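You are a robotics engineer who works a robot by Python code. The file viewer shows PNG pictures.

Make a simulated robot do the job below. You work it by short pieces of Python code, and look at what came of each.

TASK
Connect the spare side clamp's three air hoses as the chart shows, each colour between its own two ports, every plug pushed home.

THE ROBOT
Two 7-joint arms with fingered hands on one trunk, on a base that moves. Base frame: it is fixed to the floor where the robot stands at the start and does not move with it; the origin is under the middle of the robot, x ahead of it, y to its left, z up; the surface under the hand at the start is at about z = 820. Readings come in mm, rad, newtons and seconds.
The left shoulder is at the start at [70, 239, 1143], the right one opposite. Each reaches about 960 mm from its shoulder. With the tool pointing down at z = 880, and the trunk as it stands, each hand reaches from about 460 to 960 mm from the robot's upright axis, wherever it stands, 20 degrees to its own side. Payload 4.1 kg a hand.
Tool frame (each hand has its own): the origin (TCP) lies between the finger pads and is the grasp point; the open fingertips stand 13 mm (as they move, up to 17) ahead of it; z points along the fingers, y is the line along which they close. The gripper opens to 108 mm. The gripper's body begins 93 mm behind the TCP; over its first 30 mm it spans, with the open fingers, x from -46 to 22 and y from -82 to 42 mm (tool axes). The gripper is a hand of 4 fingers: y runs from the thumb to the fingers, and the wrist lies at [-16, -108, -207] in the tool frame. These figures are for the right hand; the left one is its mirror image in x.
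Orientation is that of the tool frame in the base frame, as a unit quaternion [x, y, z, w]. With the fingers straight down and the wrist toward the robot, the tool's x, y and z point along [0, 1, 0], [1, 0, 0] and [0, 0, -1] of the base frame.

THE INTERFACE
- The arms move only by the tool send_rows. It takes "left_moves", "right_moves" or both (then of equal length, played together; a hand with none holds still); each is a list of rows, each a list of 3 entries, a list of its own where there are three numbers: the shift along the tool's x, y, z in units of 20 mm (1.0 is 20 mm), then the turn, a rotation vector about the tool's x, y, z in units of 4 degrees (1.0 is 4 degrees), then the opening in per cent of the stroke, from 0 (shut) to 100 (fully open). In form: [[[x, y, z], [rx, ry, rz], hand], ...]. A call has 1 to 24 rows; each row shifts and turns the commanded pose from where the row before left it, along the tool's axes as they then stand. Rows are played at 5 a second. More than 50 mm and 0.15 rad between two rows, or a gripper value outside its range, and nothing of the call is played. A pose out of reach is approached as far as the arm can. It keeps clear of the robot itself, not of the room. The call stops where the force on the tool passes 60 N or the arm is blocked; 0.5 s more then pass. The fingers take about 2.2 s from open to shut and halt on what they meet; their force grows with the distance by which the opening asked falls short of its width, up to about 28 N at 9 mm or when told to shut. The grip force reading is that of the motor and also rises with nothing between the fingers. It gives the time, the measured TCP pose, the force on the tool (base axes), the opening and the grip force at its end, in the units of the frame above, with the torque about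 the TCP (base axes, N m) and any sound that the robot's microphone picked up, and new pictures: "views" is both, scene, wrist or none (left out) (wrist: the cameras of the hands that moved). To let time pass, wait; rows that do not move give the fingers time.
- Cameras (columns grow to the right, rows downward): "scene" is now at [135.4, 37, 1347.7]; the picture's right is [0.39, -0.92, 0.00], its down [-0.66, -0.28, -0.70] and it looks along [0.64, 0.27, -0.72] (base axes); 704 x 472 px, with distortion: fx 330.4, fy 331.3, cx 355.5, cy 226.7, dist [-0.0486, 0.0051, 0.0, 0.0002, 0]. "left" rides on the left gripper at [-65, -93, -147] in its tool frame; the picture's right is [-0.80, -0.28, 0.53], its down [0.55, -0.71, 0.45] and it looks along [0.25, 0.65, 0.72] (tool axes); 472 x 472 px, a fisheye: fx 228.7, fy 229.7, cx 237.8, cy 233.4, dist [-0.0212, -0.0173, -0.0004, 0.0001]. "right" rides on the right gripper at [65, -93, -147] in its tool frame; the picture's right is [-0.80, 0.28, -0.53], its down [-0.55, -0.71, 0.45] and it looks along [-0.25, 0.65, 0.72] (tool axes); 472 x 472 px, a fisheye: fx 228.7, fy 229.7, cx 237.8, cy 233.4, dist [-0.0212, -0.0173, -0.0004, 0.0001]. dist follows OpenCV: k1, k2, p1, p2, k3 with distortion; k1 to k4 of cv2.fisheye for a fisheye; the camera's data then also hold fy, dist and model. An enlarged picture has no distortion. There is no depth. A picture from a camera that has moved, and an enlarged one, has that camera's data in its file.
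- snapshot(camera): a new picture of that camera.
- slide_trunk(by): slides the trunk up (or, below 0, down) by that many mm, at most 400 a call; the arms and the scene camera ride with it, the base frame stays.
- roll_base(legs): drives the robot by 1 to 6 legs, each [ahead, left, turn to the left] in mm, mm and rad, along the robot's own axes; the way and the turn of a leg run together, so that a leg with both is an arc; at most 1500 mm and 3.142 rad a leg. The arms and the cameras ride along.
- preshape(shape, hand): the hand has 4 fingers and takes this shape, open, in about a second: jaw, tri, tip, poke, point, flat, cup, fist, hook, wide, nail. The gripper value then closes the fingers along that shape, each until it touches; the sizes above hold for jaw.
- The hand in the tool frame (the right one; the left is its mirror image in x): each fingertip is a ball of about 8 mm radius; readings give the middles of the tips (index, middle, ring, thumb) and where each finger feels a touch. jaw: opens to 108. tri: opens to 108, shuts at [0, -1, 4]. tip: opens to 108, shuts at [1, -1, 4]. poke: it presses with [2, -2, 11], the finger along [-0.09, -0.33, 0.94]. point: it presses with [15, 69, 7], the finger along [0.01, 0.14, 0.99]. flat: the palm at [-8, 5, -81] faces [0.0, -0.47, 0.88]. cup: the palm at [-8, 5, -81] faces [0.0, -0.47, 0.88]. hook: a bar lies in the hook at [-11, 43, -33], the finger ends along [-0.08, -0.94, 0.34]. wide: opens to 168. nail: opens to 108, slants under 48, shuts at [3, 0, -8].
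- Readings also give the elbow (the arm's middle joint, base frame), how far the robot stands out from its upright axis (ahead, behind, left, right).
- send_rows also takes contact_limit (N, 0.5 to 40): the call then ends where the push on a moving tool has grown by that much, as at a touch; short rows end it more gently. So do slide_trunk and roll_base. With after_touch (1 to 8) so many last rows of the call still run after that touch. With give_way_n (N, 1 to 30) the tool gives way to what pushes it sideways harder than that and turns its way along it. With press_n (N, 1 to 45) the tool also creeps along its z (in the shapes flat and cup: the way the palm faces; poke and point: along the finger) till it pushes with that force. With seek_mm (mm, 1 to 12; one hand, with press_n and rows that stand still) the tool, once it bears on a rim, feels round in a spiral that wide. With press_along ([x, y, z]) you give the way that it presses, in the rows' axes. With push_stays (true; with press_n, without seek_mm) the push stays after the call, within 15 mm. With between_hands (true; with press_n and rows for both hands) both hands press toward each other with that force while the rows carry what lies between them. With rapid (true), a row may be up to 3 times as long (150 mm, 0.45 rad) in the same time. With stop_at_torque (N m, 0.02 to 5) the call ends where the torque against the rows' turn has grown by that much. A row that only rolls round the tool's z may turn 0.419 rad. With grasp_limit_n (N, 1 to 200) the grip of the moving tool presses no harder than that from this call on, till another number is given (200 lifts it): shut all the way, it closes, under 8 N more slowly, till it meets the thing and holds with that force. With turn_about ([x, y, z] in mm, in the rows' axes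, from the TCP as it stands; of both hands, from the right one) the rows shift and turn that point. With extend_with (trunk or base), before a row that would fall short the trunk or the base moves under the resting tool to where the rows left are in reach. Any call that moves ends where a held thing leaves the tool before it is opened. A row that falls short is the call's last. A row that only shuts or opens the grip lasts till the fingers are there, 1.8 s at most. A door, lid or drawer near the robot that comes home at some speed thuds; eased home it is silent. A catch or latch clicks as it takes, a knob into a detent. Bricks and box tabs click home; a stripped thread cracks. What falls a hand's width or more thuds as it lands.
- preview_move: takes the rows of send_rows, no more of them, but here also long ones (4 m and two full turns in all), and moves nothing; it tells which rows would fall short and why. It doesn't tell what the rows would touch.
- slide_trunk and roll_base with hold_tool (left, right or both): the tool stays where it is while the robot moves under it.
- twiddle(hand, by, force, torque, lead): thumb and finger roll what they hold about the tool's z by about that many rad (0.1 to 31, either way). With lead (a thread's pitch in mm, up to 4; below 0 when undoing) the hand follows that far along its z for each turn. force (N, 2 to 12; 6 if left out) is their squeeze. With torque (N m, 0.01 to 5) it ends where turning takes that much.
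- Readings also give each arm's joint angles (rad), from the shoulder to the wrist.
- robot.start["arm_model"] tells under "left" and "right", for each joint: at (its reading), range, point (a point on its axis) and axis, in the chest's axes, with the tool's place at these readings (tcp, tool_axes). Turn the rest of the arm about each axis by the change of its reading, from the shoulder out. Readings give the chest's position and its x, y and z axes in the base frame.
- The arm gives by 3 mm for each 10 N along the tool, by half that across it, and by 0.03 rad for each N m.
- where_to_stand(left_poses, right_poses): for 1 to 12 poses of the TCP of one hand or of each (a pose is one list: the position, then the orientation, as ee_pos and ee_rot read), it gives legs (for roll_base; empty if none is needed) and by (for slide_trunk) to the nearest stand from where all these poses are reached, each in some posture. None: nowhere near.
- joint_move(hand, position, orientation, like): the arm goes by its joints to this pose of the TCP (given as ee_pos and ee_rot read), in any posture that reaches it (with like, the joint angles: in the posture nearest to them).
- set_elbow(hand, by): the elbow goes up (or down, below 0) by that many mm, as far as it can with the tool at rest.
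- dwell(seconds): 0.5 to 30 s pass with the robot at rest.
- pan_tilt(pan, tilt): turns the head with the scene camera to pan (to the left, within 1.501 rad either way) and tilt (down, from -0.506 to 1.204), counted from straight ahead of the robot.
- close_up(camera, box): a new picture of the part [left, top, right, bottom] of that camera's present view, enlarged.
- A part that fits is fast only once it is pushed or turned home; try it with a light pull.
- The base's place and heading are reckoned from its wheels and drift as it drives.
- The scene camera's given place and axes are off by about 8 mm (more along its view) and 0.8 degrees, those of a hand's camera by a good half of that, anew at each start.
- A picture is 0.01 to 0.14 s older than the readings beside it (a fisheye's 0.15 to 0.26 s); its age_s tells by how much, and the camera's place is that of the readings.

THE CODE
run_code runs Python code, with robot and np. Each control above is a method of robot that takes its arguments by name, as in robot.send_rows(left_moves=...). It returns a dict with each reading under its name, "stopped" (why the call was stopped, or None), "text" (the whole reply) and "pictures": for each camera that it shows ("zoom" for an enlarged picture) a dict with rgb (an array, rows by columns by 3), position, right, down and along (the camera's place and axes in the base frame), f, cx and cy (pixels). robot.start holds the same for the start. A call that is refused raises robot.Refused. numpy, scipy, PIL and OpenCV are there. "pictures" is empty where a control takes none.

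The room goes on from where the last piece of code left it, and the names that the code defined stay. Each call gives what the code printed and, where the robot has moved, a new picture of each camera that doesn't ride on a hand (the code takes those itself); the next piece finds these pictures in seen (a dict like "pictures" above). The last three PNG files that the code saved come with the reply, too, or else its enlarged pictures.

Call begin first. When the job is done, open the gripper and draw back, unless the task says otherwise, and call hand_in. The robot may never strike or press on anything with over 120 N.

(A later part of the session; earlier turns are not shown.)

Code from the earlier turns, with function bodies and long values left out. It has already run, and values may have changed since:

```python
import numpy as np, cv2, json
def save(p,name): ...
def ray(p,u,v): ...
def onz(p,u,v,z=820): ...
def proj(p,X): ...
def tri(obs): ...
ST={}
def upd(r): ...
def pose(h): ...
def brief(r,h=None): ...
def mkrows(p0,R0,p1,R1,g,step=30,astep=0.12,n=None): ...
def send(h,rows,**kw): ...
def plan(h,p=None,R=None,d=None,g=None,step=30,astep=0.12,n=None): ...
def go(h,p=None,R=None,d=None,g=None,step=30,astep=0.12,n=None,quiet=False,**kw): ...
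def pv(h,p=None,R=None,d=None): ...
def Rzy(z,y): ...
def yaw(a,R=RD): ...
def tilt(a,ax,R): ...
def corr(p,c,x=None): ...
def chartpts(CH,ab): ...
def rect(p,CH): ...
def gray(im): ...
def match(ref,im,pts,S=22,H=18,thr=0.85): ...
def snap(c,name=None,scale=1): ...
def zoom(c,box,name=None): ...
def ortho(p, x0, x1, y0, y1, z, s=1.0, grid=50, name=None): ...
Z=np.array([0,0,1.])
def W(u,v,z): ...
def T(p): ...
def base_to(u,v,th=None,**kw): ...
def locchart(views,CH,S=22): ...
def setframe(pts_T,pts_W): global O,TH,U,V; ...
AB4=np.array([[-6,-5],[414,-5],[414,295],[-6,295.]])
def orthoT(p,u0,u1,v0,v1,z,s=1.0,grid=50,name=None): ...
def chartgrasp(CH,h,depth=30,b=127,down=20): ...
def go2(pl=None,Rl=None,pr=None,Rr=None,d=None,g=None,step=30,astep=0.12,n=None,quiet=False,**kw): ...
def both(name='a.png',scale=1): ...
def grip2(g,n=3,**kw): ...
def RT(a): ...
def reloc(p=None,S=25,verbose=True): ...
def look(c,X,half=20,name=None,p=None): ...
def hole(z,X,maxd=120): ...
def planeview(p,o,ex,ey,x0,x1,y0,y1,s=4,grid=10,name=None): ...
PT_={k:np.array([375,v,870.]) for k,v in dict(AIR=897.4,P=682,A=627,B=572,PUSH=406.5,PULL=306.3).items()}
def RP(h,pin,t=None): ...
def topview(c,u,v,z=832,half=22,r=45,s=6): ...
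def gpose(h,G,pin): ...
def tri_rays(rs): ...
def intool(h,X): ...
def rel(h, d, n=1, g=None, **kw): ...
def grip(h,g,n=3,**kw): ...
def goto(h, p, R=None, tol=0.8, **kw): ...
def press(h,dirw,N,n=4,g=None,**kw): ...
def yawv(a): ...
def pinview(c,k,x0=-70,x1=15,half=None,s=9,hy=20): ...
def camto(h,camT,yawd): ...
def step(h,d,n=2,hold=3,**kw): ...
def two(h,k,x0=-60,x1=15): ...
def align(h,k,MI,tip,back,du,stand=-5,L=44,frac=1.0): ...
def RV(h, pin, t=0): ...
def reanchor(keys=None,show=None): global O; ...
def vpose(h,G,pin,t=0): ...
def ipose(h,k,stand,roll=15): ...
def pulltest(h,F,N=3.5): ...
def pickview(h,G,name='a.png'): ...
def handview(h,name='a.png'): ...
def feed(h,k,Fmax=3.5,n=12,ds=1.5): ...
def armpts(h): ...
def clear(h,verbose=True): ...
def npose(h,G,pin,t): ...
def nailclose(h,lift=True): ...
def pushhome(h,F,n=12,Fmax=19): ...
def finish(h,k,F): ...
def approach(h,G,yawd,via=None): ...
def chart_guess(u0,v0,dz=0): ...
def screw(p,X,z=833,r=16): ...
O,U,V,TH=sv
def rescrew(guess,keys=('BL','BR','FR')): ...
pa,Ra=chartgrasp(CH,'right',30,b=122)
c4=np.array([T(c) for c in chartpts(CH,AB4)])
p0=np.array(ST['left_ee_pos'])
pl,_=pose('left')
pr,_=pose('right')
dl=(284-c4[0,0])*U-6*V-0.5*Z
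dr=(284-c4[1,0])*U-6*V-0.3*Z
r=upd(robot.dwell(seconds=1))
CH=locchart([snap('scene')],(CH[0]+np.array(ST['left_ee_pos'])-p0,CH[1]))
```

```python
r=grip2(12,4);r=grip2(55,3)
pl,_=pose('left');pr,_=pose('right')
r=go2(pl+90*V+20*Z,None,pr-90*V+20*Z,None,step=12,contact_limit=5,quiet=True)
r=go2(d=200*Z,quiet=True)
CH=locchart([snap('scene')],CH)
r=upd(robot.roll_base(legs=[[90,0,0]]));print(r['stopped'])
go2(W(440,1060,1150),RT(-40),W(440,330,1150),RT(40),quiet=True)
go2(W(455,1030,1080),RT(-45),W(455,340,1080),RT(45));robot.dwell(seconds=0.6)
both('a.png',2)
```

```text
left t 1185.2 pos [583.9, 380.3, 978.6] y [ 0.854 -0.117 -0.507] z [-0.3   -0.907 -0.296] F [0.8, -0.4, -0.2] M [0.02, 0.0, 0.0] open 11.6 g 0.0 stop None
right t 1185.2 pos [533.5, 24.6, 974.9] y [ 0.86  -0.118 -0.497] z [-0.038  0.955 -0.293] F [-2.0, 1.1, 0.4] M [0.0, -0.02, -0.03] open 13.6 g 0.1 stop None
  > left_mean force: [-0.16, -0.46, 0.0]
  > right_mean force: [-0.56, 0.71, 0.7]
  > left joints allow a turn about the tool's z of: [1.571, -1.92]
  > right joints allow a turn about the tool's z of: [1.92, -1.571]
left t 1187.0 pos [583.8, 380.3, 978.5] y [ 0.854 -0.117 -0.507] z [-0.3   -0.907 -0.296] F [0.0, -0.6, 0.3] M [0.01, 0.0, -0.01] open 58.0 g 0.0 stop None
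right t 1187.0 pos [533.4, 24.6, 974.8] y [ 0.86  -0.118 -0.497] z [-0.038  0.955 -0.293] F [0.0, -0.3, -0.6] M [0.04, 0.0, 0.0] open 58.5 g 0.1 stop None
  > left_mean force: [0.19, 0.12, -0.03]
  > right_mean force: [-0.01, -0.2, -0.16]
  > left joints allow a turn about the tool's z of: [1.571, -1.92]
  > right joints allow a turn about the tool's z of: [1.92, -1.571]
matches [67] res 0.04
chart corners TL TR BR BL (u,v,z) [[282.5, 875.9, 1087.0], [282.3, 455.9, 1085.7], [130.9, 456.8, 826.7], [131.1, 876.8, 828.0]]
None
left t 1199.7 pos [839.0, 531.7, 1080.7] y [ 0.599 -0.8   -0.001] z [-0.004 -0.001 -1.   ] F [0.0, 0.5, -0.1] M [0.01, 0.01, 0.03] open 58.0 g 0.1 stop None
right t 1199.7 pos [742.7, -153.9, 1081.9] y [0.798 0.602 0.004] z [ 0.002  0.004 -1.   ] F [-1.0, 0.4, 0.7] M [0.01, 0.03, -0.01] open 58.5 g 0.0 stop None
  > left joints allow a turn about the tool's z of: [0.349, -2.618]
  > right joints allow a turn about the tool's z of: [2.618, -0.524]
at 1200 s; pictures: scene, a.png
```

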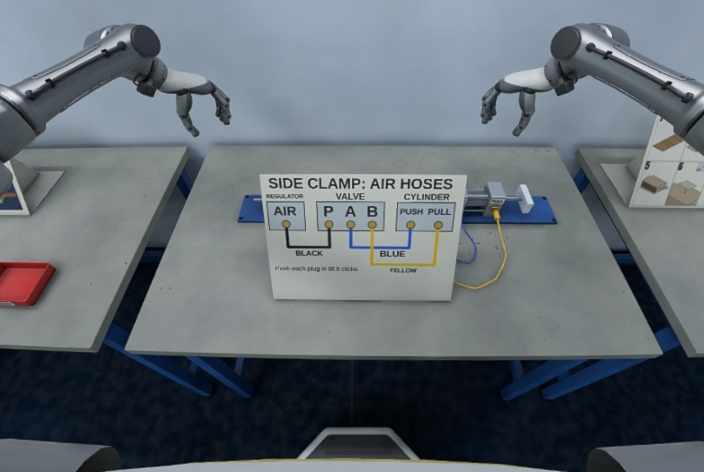

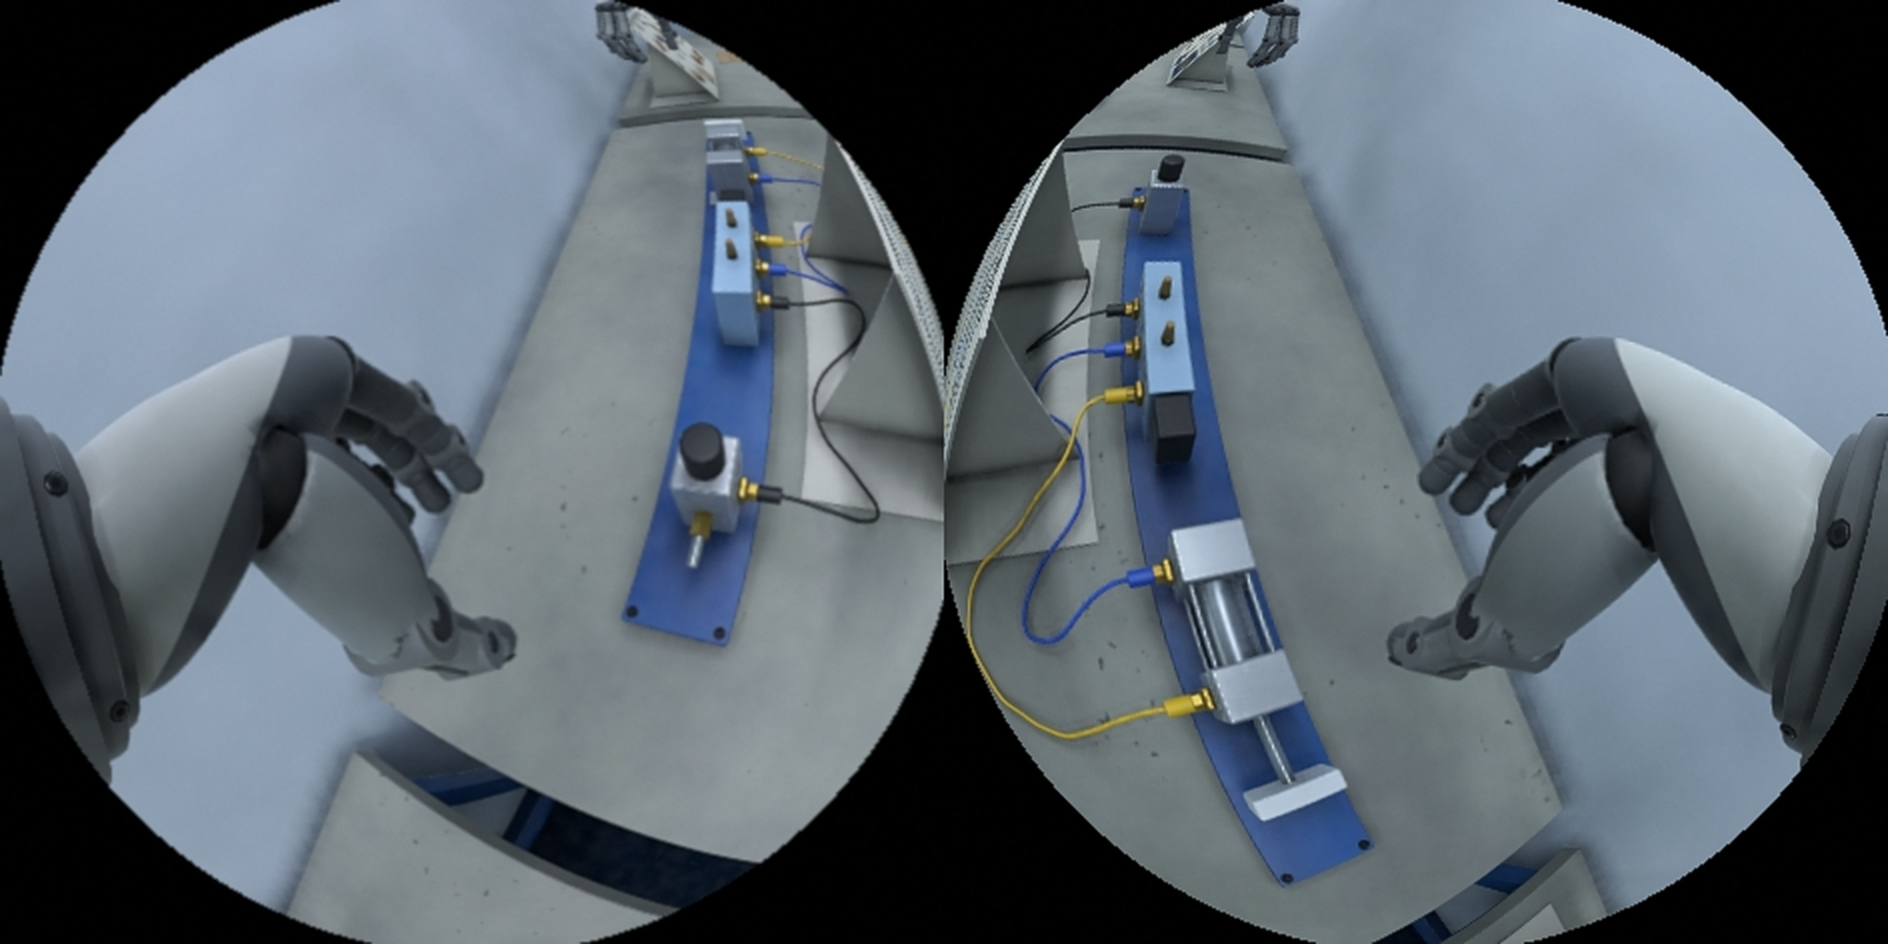

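```python
r=go2(d=130*Z,g=100)
print(r['text'] if isinstance(r,dict) else r)
```

```text
left t 1202.4 pos [836.3, 533.9, 1211.6] y [ 0.602 -0.799 -0.001] z [-0.004 -0.001 -1.   ] F [0.2, 0.0, -0.4] M [0.02, -0.03, 0.0] open 103.9 g 0.0 stop None
right t 1202.4 pos [741.6, -154.0, 1212.1] y [0.798 0.602 0.004] z [ 0.004  0.003 -1.   ] F [0.3, -0.3, 0.2] M [0.02, 0.0, -0.02] open 105.0 g 0.1 stop None
  > left joints allow a turn about the tool's z of: [0.349, -2.618]
  > right joints allow a turn about the tool's z of: [2.618, -0.524]
clock: 1202.4
left_ee_pos: [836.3, 533.9, 1211.6]
left_ee_rot: [0.948, 0.317, -0.002, 0.0]
left_ft_force: [0.2, 0.0, -0.4]
left_moment: [0.02, -0.03, 0.0]
left_opening: 103.9
left_grasp_force: 0.0
left_shape: jaw
left_fingertips: [[-9.3, 60.7, 3.5], [8.6, 60.7, 4.5], [27.0, 62.1, -0.8], [6.9, -60.6, 2.3]]
left_joint angles: [1.299, 1.03, -0.969, 1.169, 1.756, -1.161, -0.433]
left_elbow: [446.7, 712.4, 1382.3]
right_ee_pos: [741.6, -154.0, 1212.1]
right_ee_rot: [0.446, 0.895, 0.002, 0.001]
right_ft_force: [0.3, -0.3, 0.2]
right_moment: [0.02, 0.0, -0.02]
right_opening: 105.0
right_grasp_force: 0.1
right_shape: jaw
right_fingertips: [[9.6, 61.0, 3.9], [-8.7, 61.9, 4.6], [-28.6, 62.2, 0.8], [-7.4, -61.2, 1.8]]
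right_joint angles: [1.276, 1.04, -0.946, 1.237, 1.716, -1.147, -0.361]
right_elbow: [319.1, -239.7, 1374.0]
left joints allow a turn about the tool's z of: [0.349, -2.618]
right joints allow a turn about the tool's z of: [2.618, -0.524]
trunk travel left (down, up): [-855.0, 85.0]
robot x, y, heading: [-4.8, 289.5, -0.13]
stands out: [876.0, 289.0, 551.0, 557.0]
chest position: [8.3, 288.9, 1355.0]
chest axes: [[0.9913, -0.1316, -0.005], [0.1316, 0.9913, 0.0], [0.0049, -0.0007, 1.0]]
head pan, tilt: [-0.002, 0.901]
at 1202 s; pictures: scene
```

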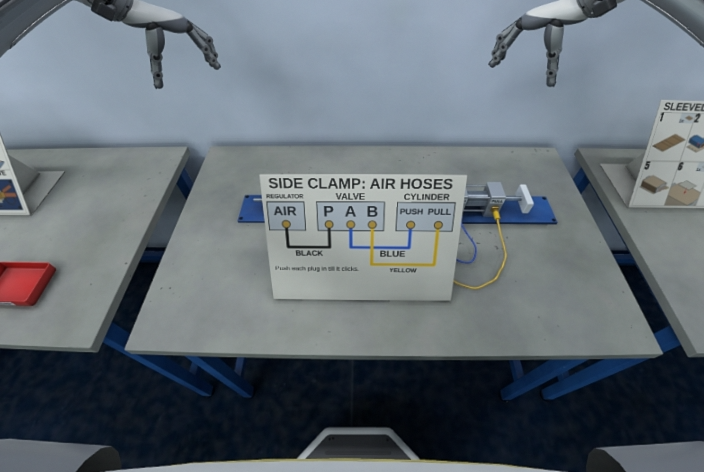

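```python
import inspect
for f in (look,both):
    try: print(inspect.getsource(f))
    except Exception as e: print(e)
print(PT_)
both('final',1.5)
```

```text
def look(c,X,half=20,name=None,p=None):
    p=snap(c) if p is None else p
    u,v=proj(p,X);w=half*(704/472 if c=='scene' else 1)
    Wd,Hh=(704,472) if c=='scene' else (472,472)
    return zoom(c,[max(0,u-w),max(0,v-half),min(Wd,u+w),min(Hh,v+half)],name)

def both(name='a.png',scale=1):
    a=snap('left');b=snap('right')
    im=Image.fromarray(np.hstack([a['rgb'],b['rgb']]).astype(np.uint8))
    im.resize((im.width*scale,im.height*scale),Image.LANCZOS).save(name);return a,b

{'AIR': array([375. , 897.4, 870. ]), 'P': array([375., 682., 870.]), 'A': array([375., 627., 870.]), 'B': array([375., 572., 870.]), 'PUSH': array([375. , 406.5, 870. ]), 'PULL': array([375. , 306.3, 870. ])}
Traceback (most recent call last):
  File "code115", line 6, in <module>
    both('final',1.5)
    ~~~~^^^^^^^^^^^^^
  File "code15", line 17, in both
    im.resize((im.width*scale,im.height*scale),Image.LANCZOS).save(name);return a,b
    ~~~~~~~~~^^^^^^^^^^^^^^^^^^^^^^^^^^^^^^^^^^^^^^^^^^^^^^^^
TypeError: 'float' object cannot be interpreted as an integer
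at 1202 s; pictures: none, as the robot has not moved
```

```python
a,b=both('final.png',2)
look('left',W(350,790,860),70,'fl.png')
look('right',W(350,470,860),80,'fr.png')
```

```text
at 1202 s; pictures: final.png, fl.png, fr.png
```

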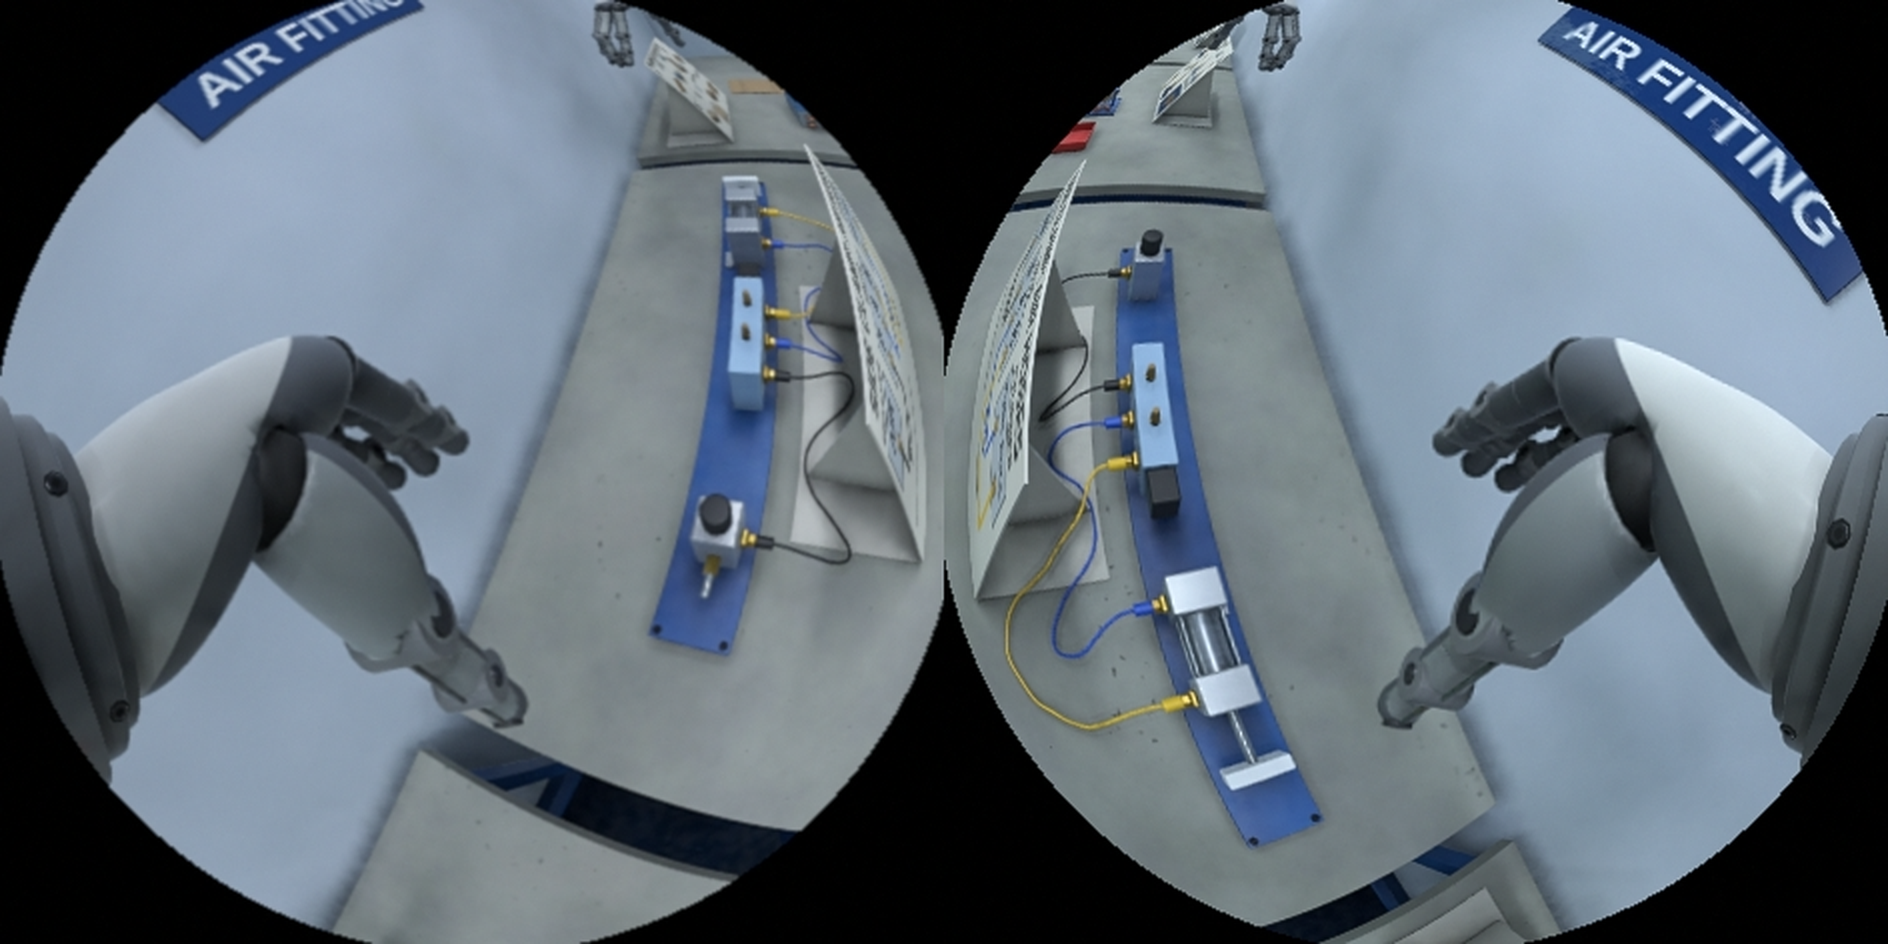

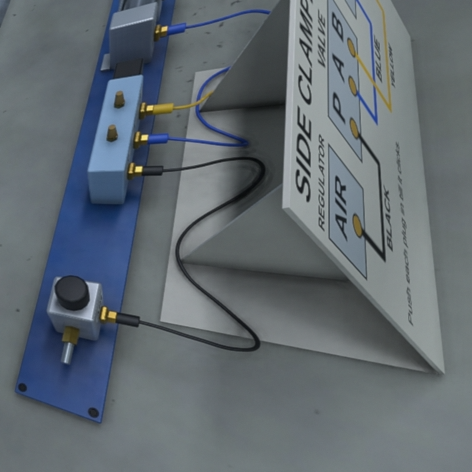

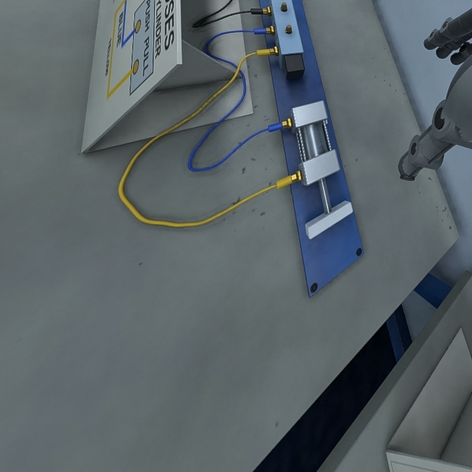

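```python
r=go2(W(230,1040,1220),RT(-20),W(230,320,1220),RT(20))
a,b=both('final.png',2)
```

```text
left t 1205.3 pos [619.8, 571.1, 1219.1] y [ 0.882 -0.472 -0.002] z [-0.003 -0.002 -1.   ] F [0.0, 0.4, 0.5] M [0.04, 0.01, 0.0] open 103.9 g 0.2 stop None
right t 1205.3 pos [515.1, -138.3, 1219.9] y [ 0.979  0.204 -0.003] z [-0.003 -0.003 -1.   ] F [-0.2, -0.6, -0.3] M [-0.02, 0.01, 0.0] open 105.0 g 0.0 stop None
  > left joints allow a turn about the tool's z of: [3.491, -2.269]
  > right joints allow a turn about the tool's z of: [2.269, -3.491]
at 1205 s; pictures: scene, final.png
```

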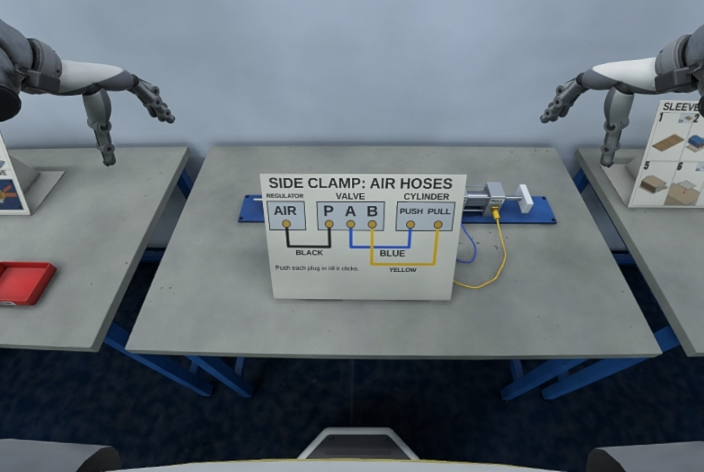

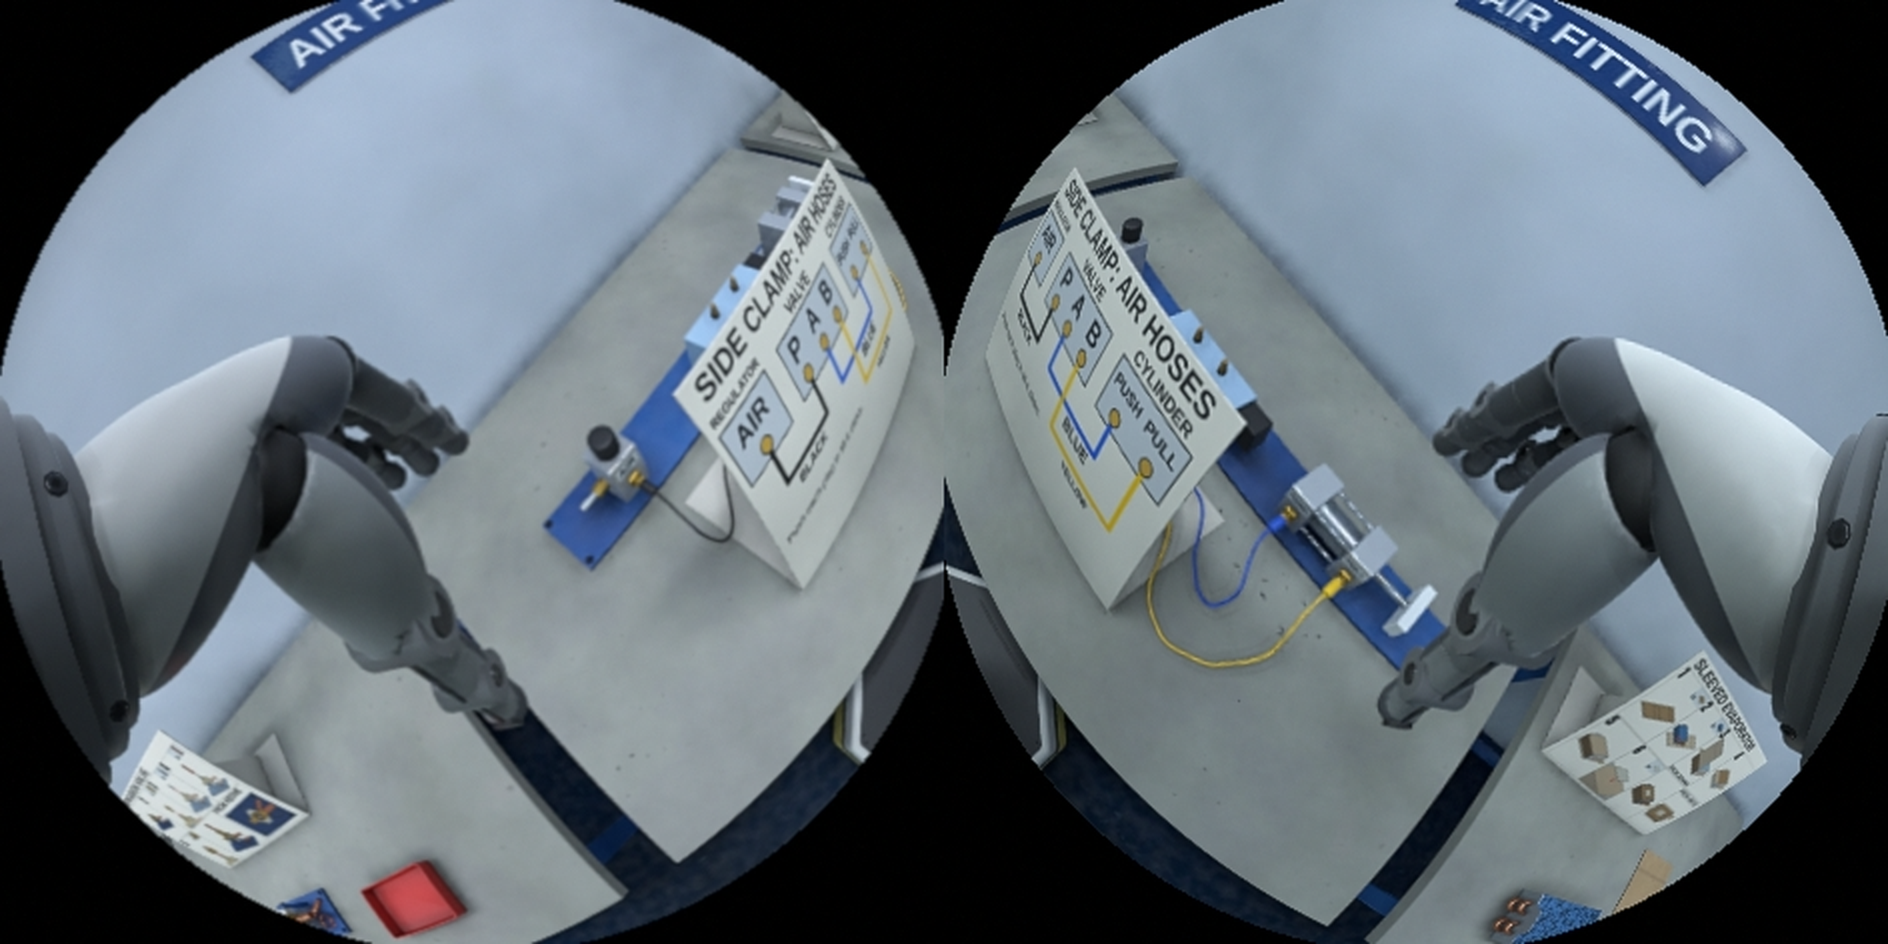

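Request:
hand_in()

```text
Handed in.
```

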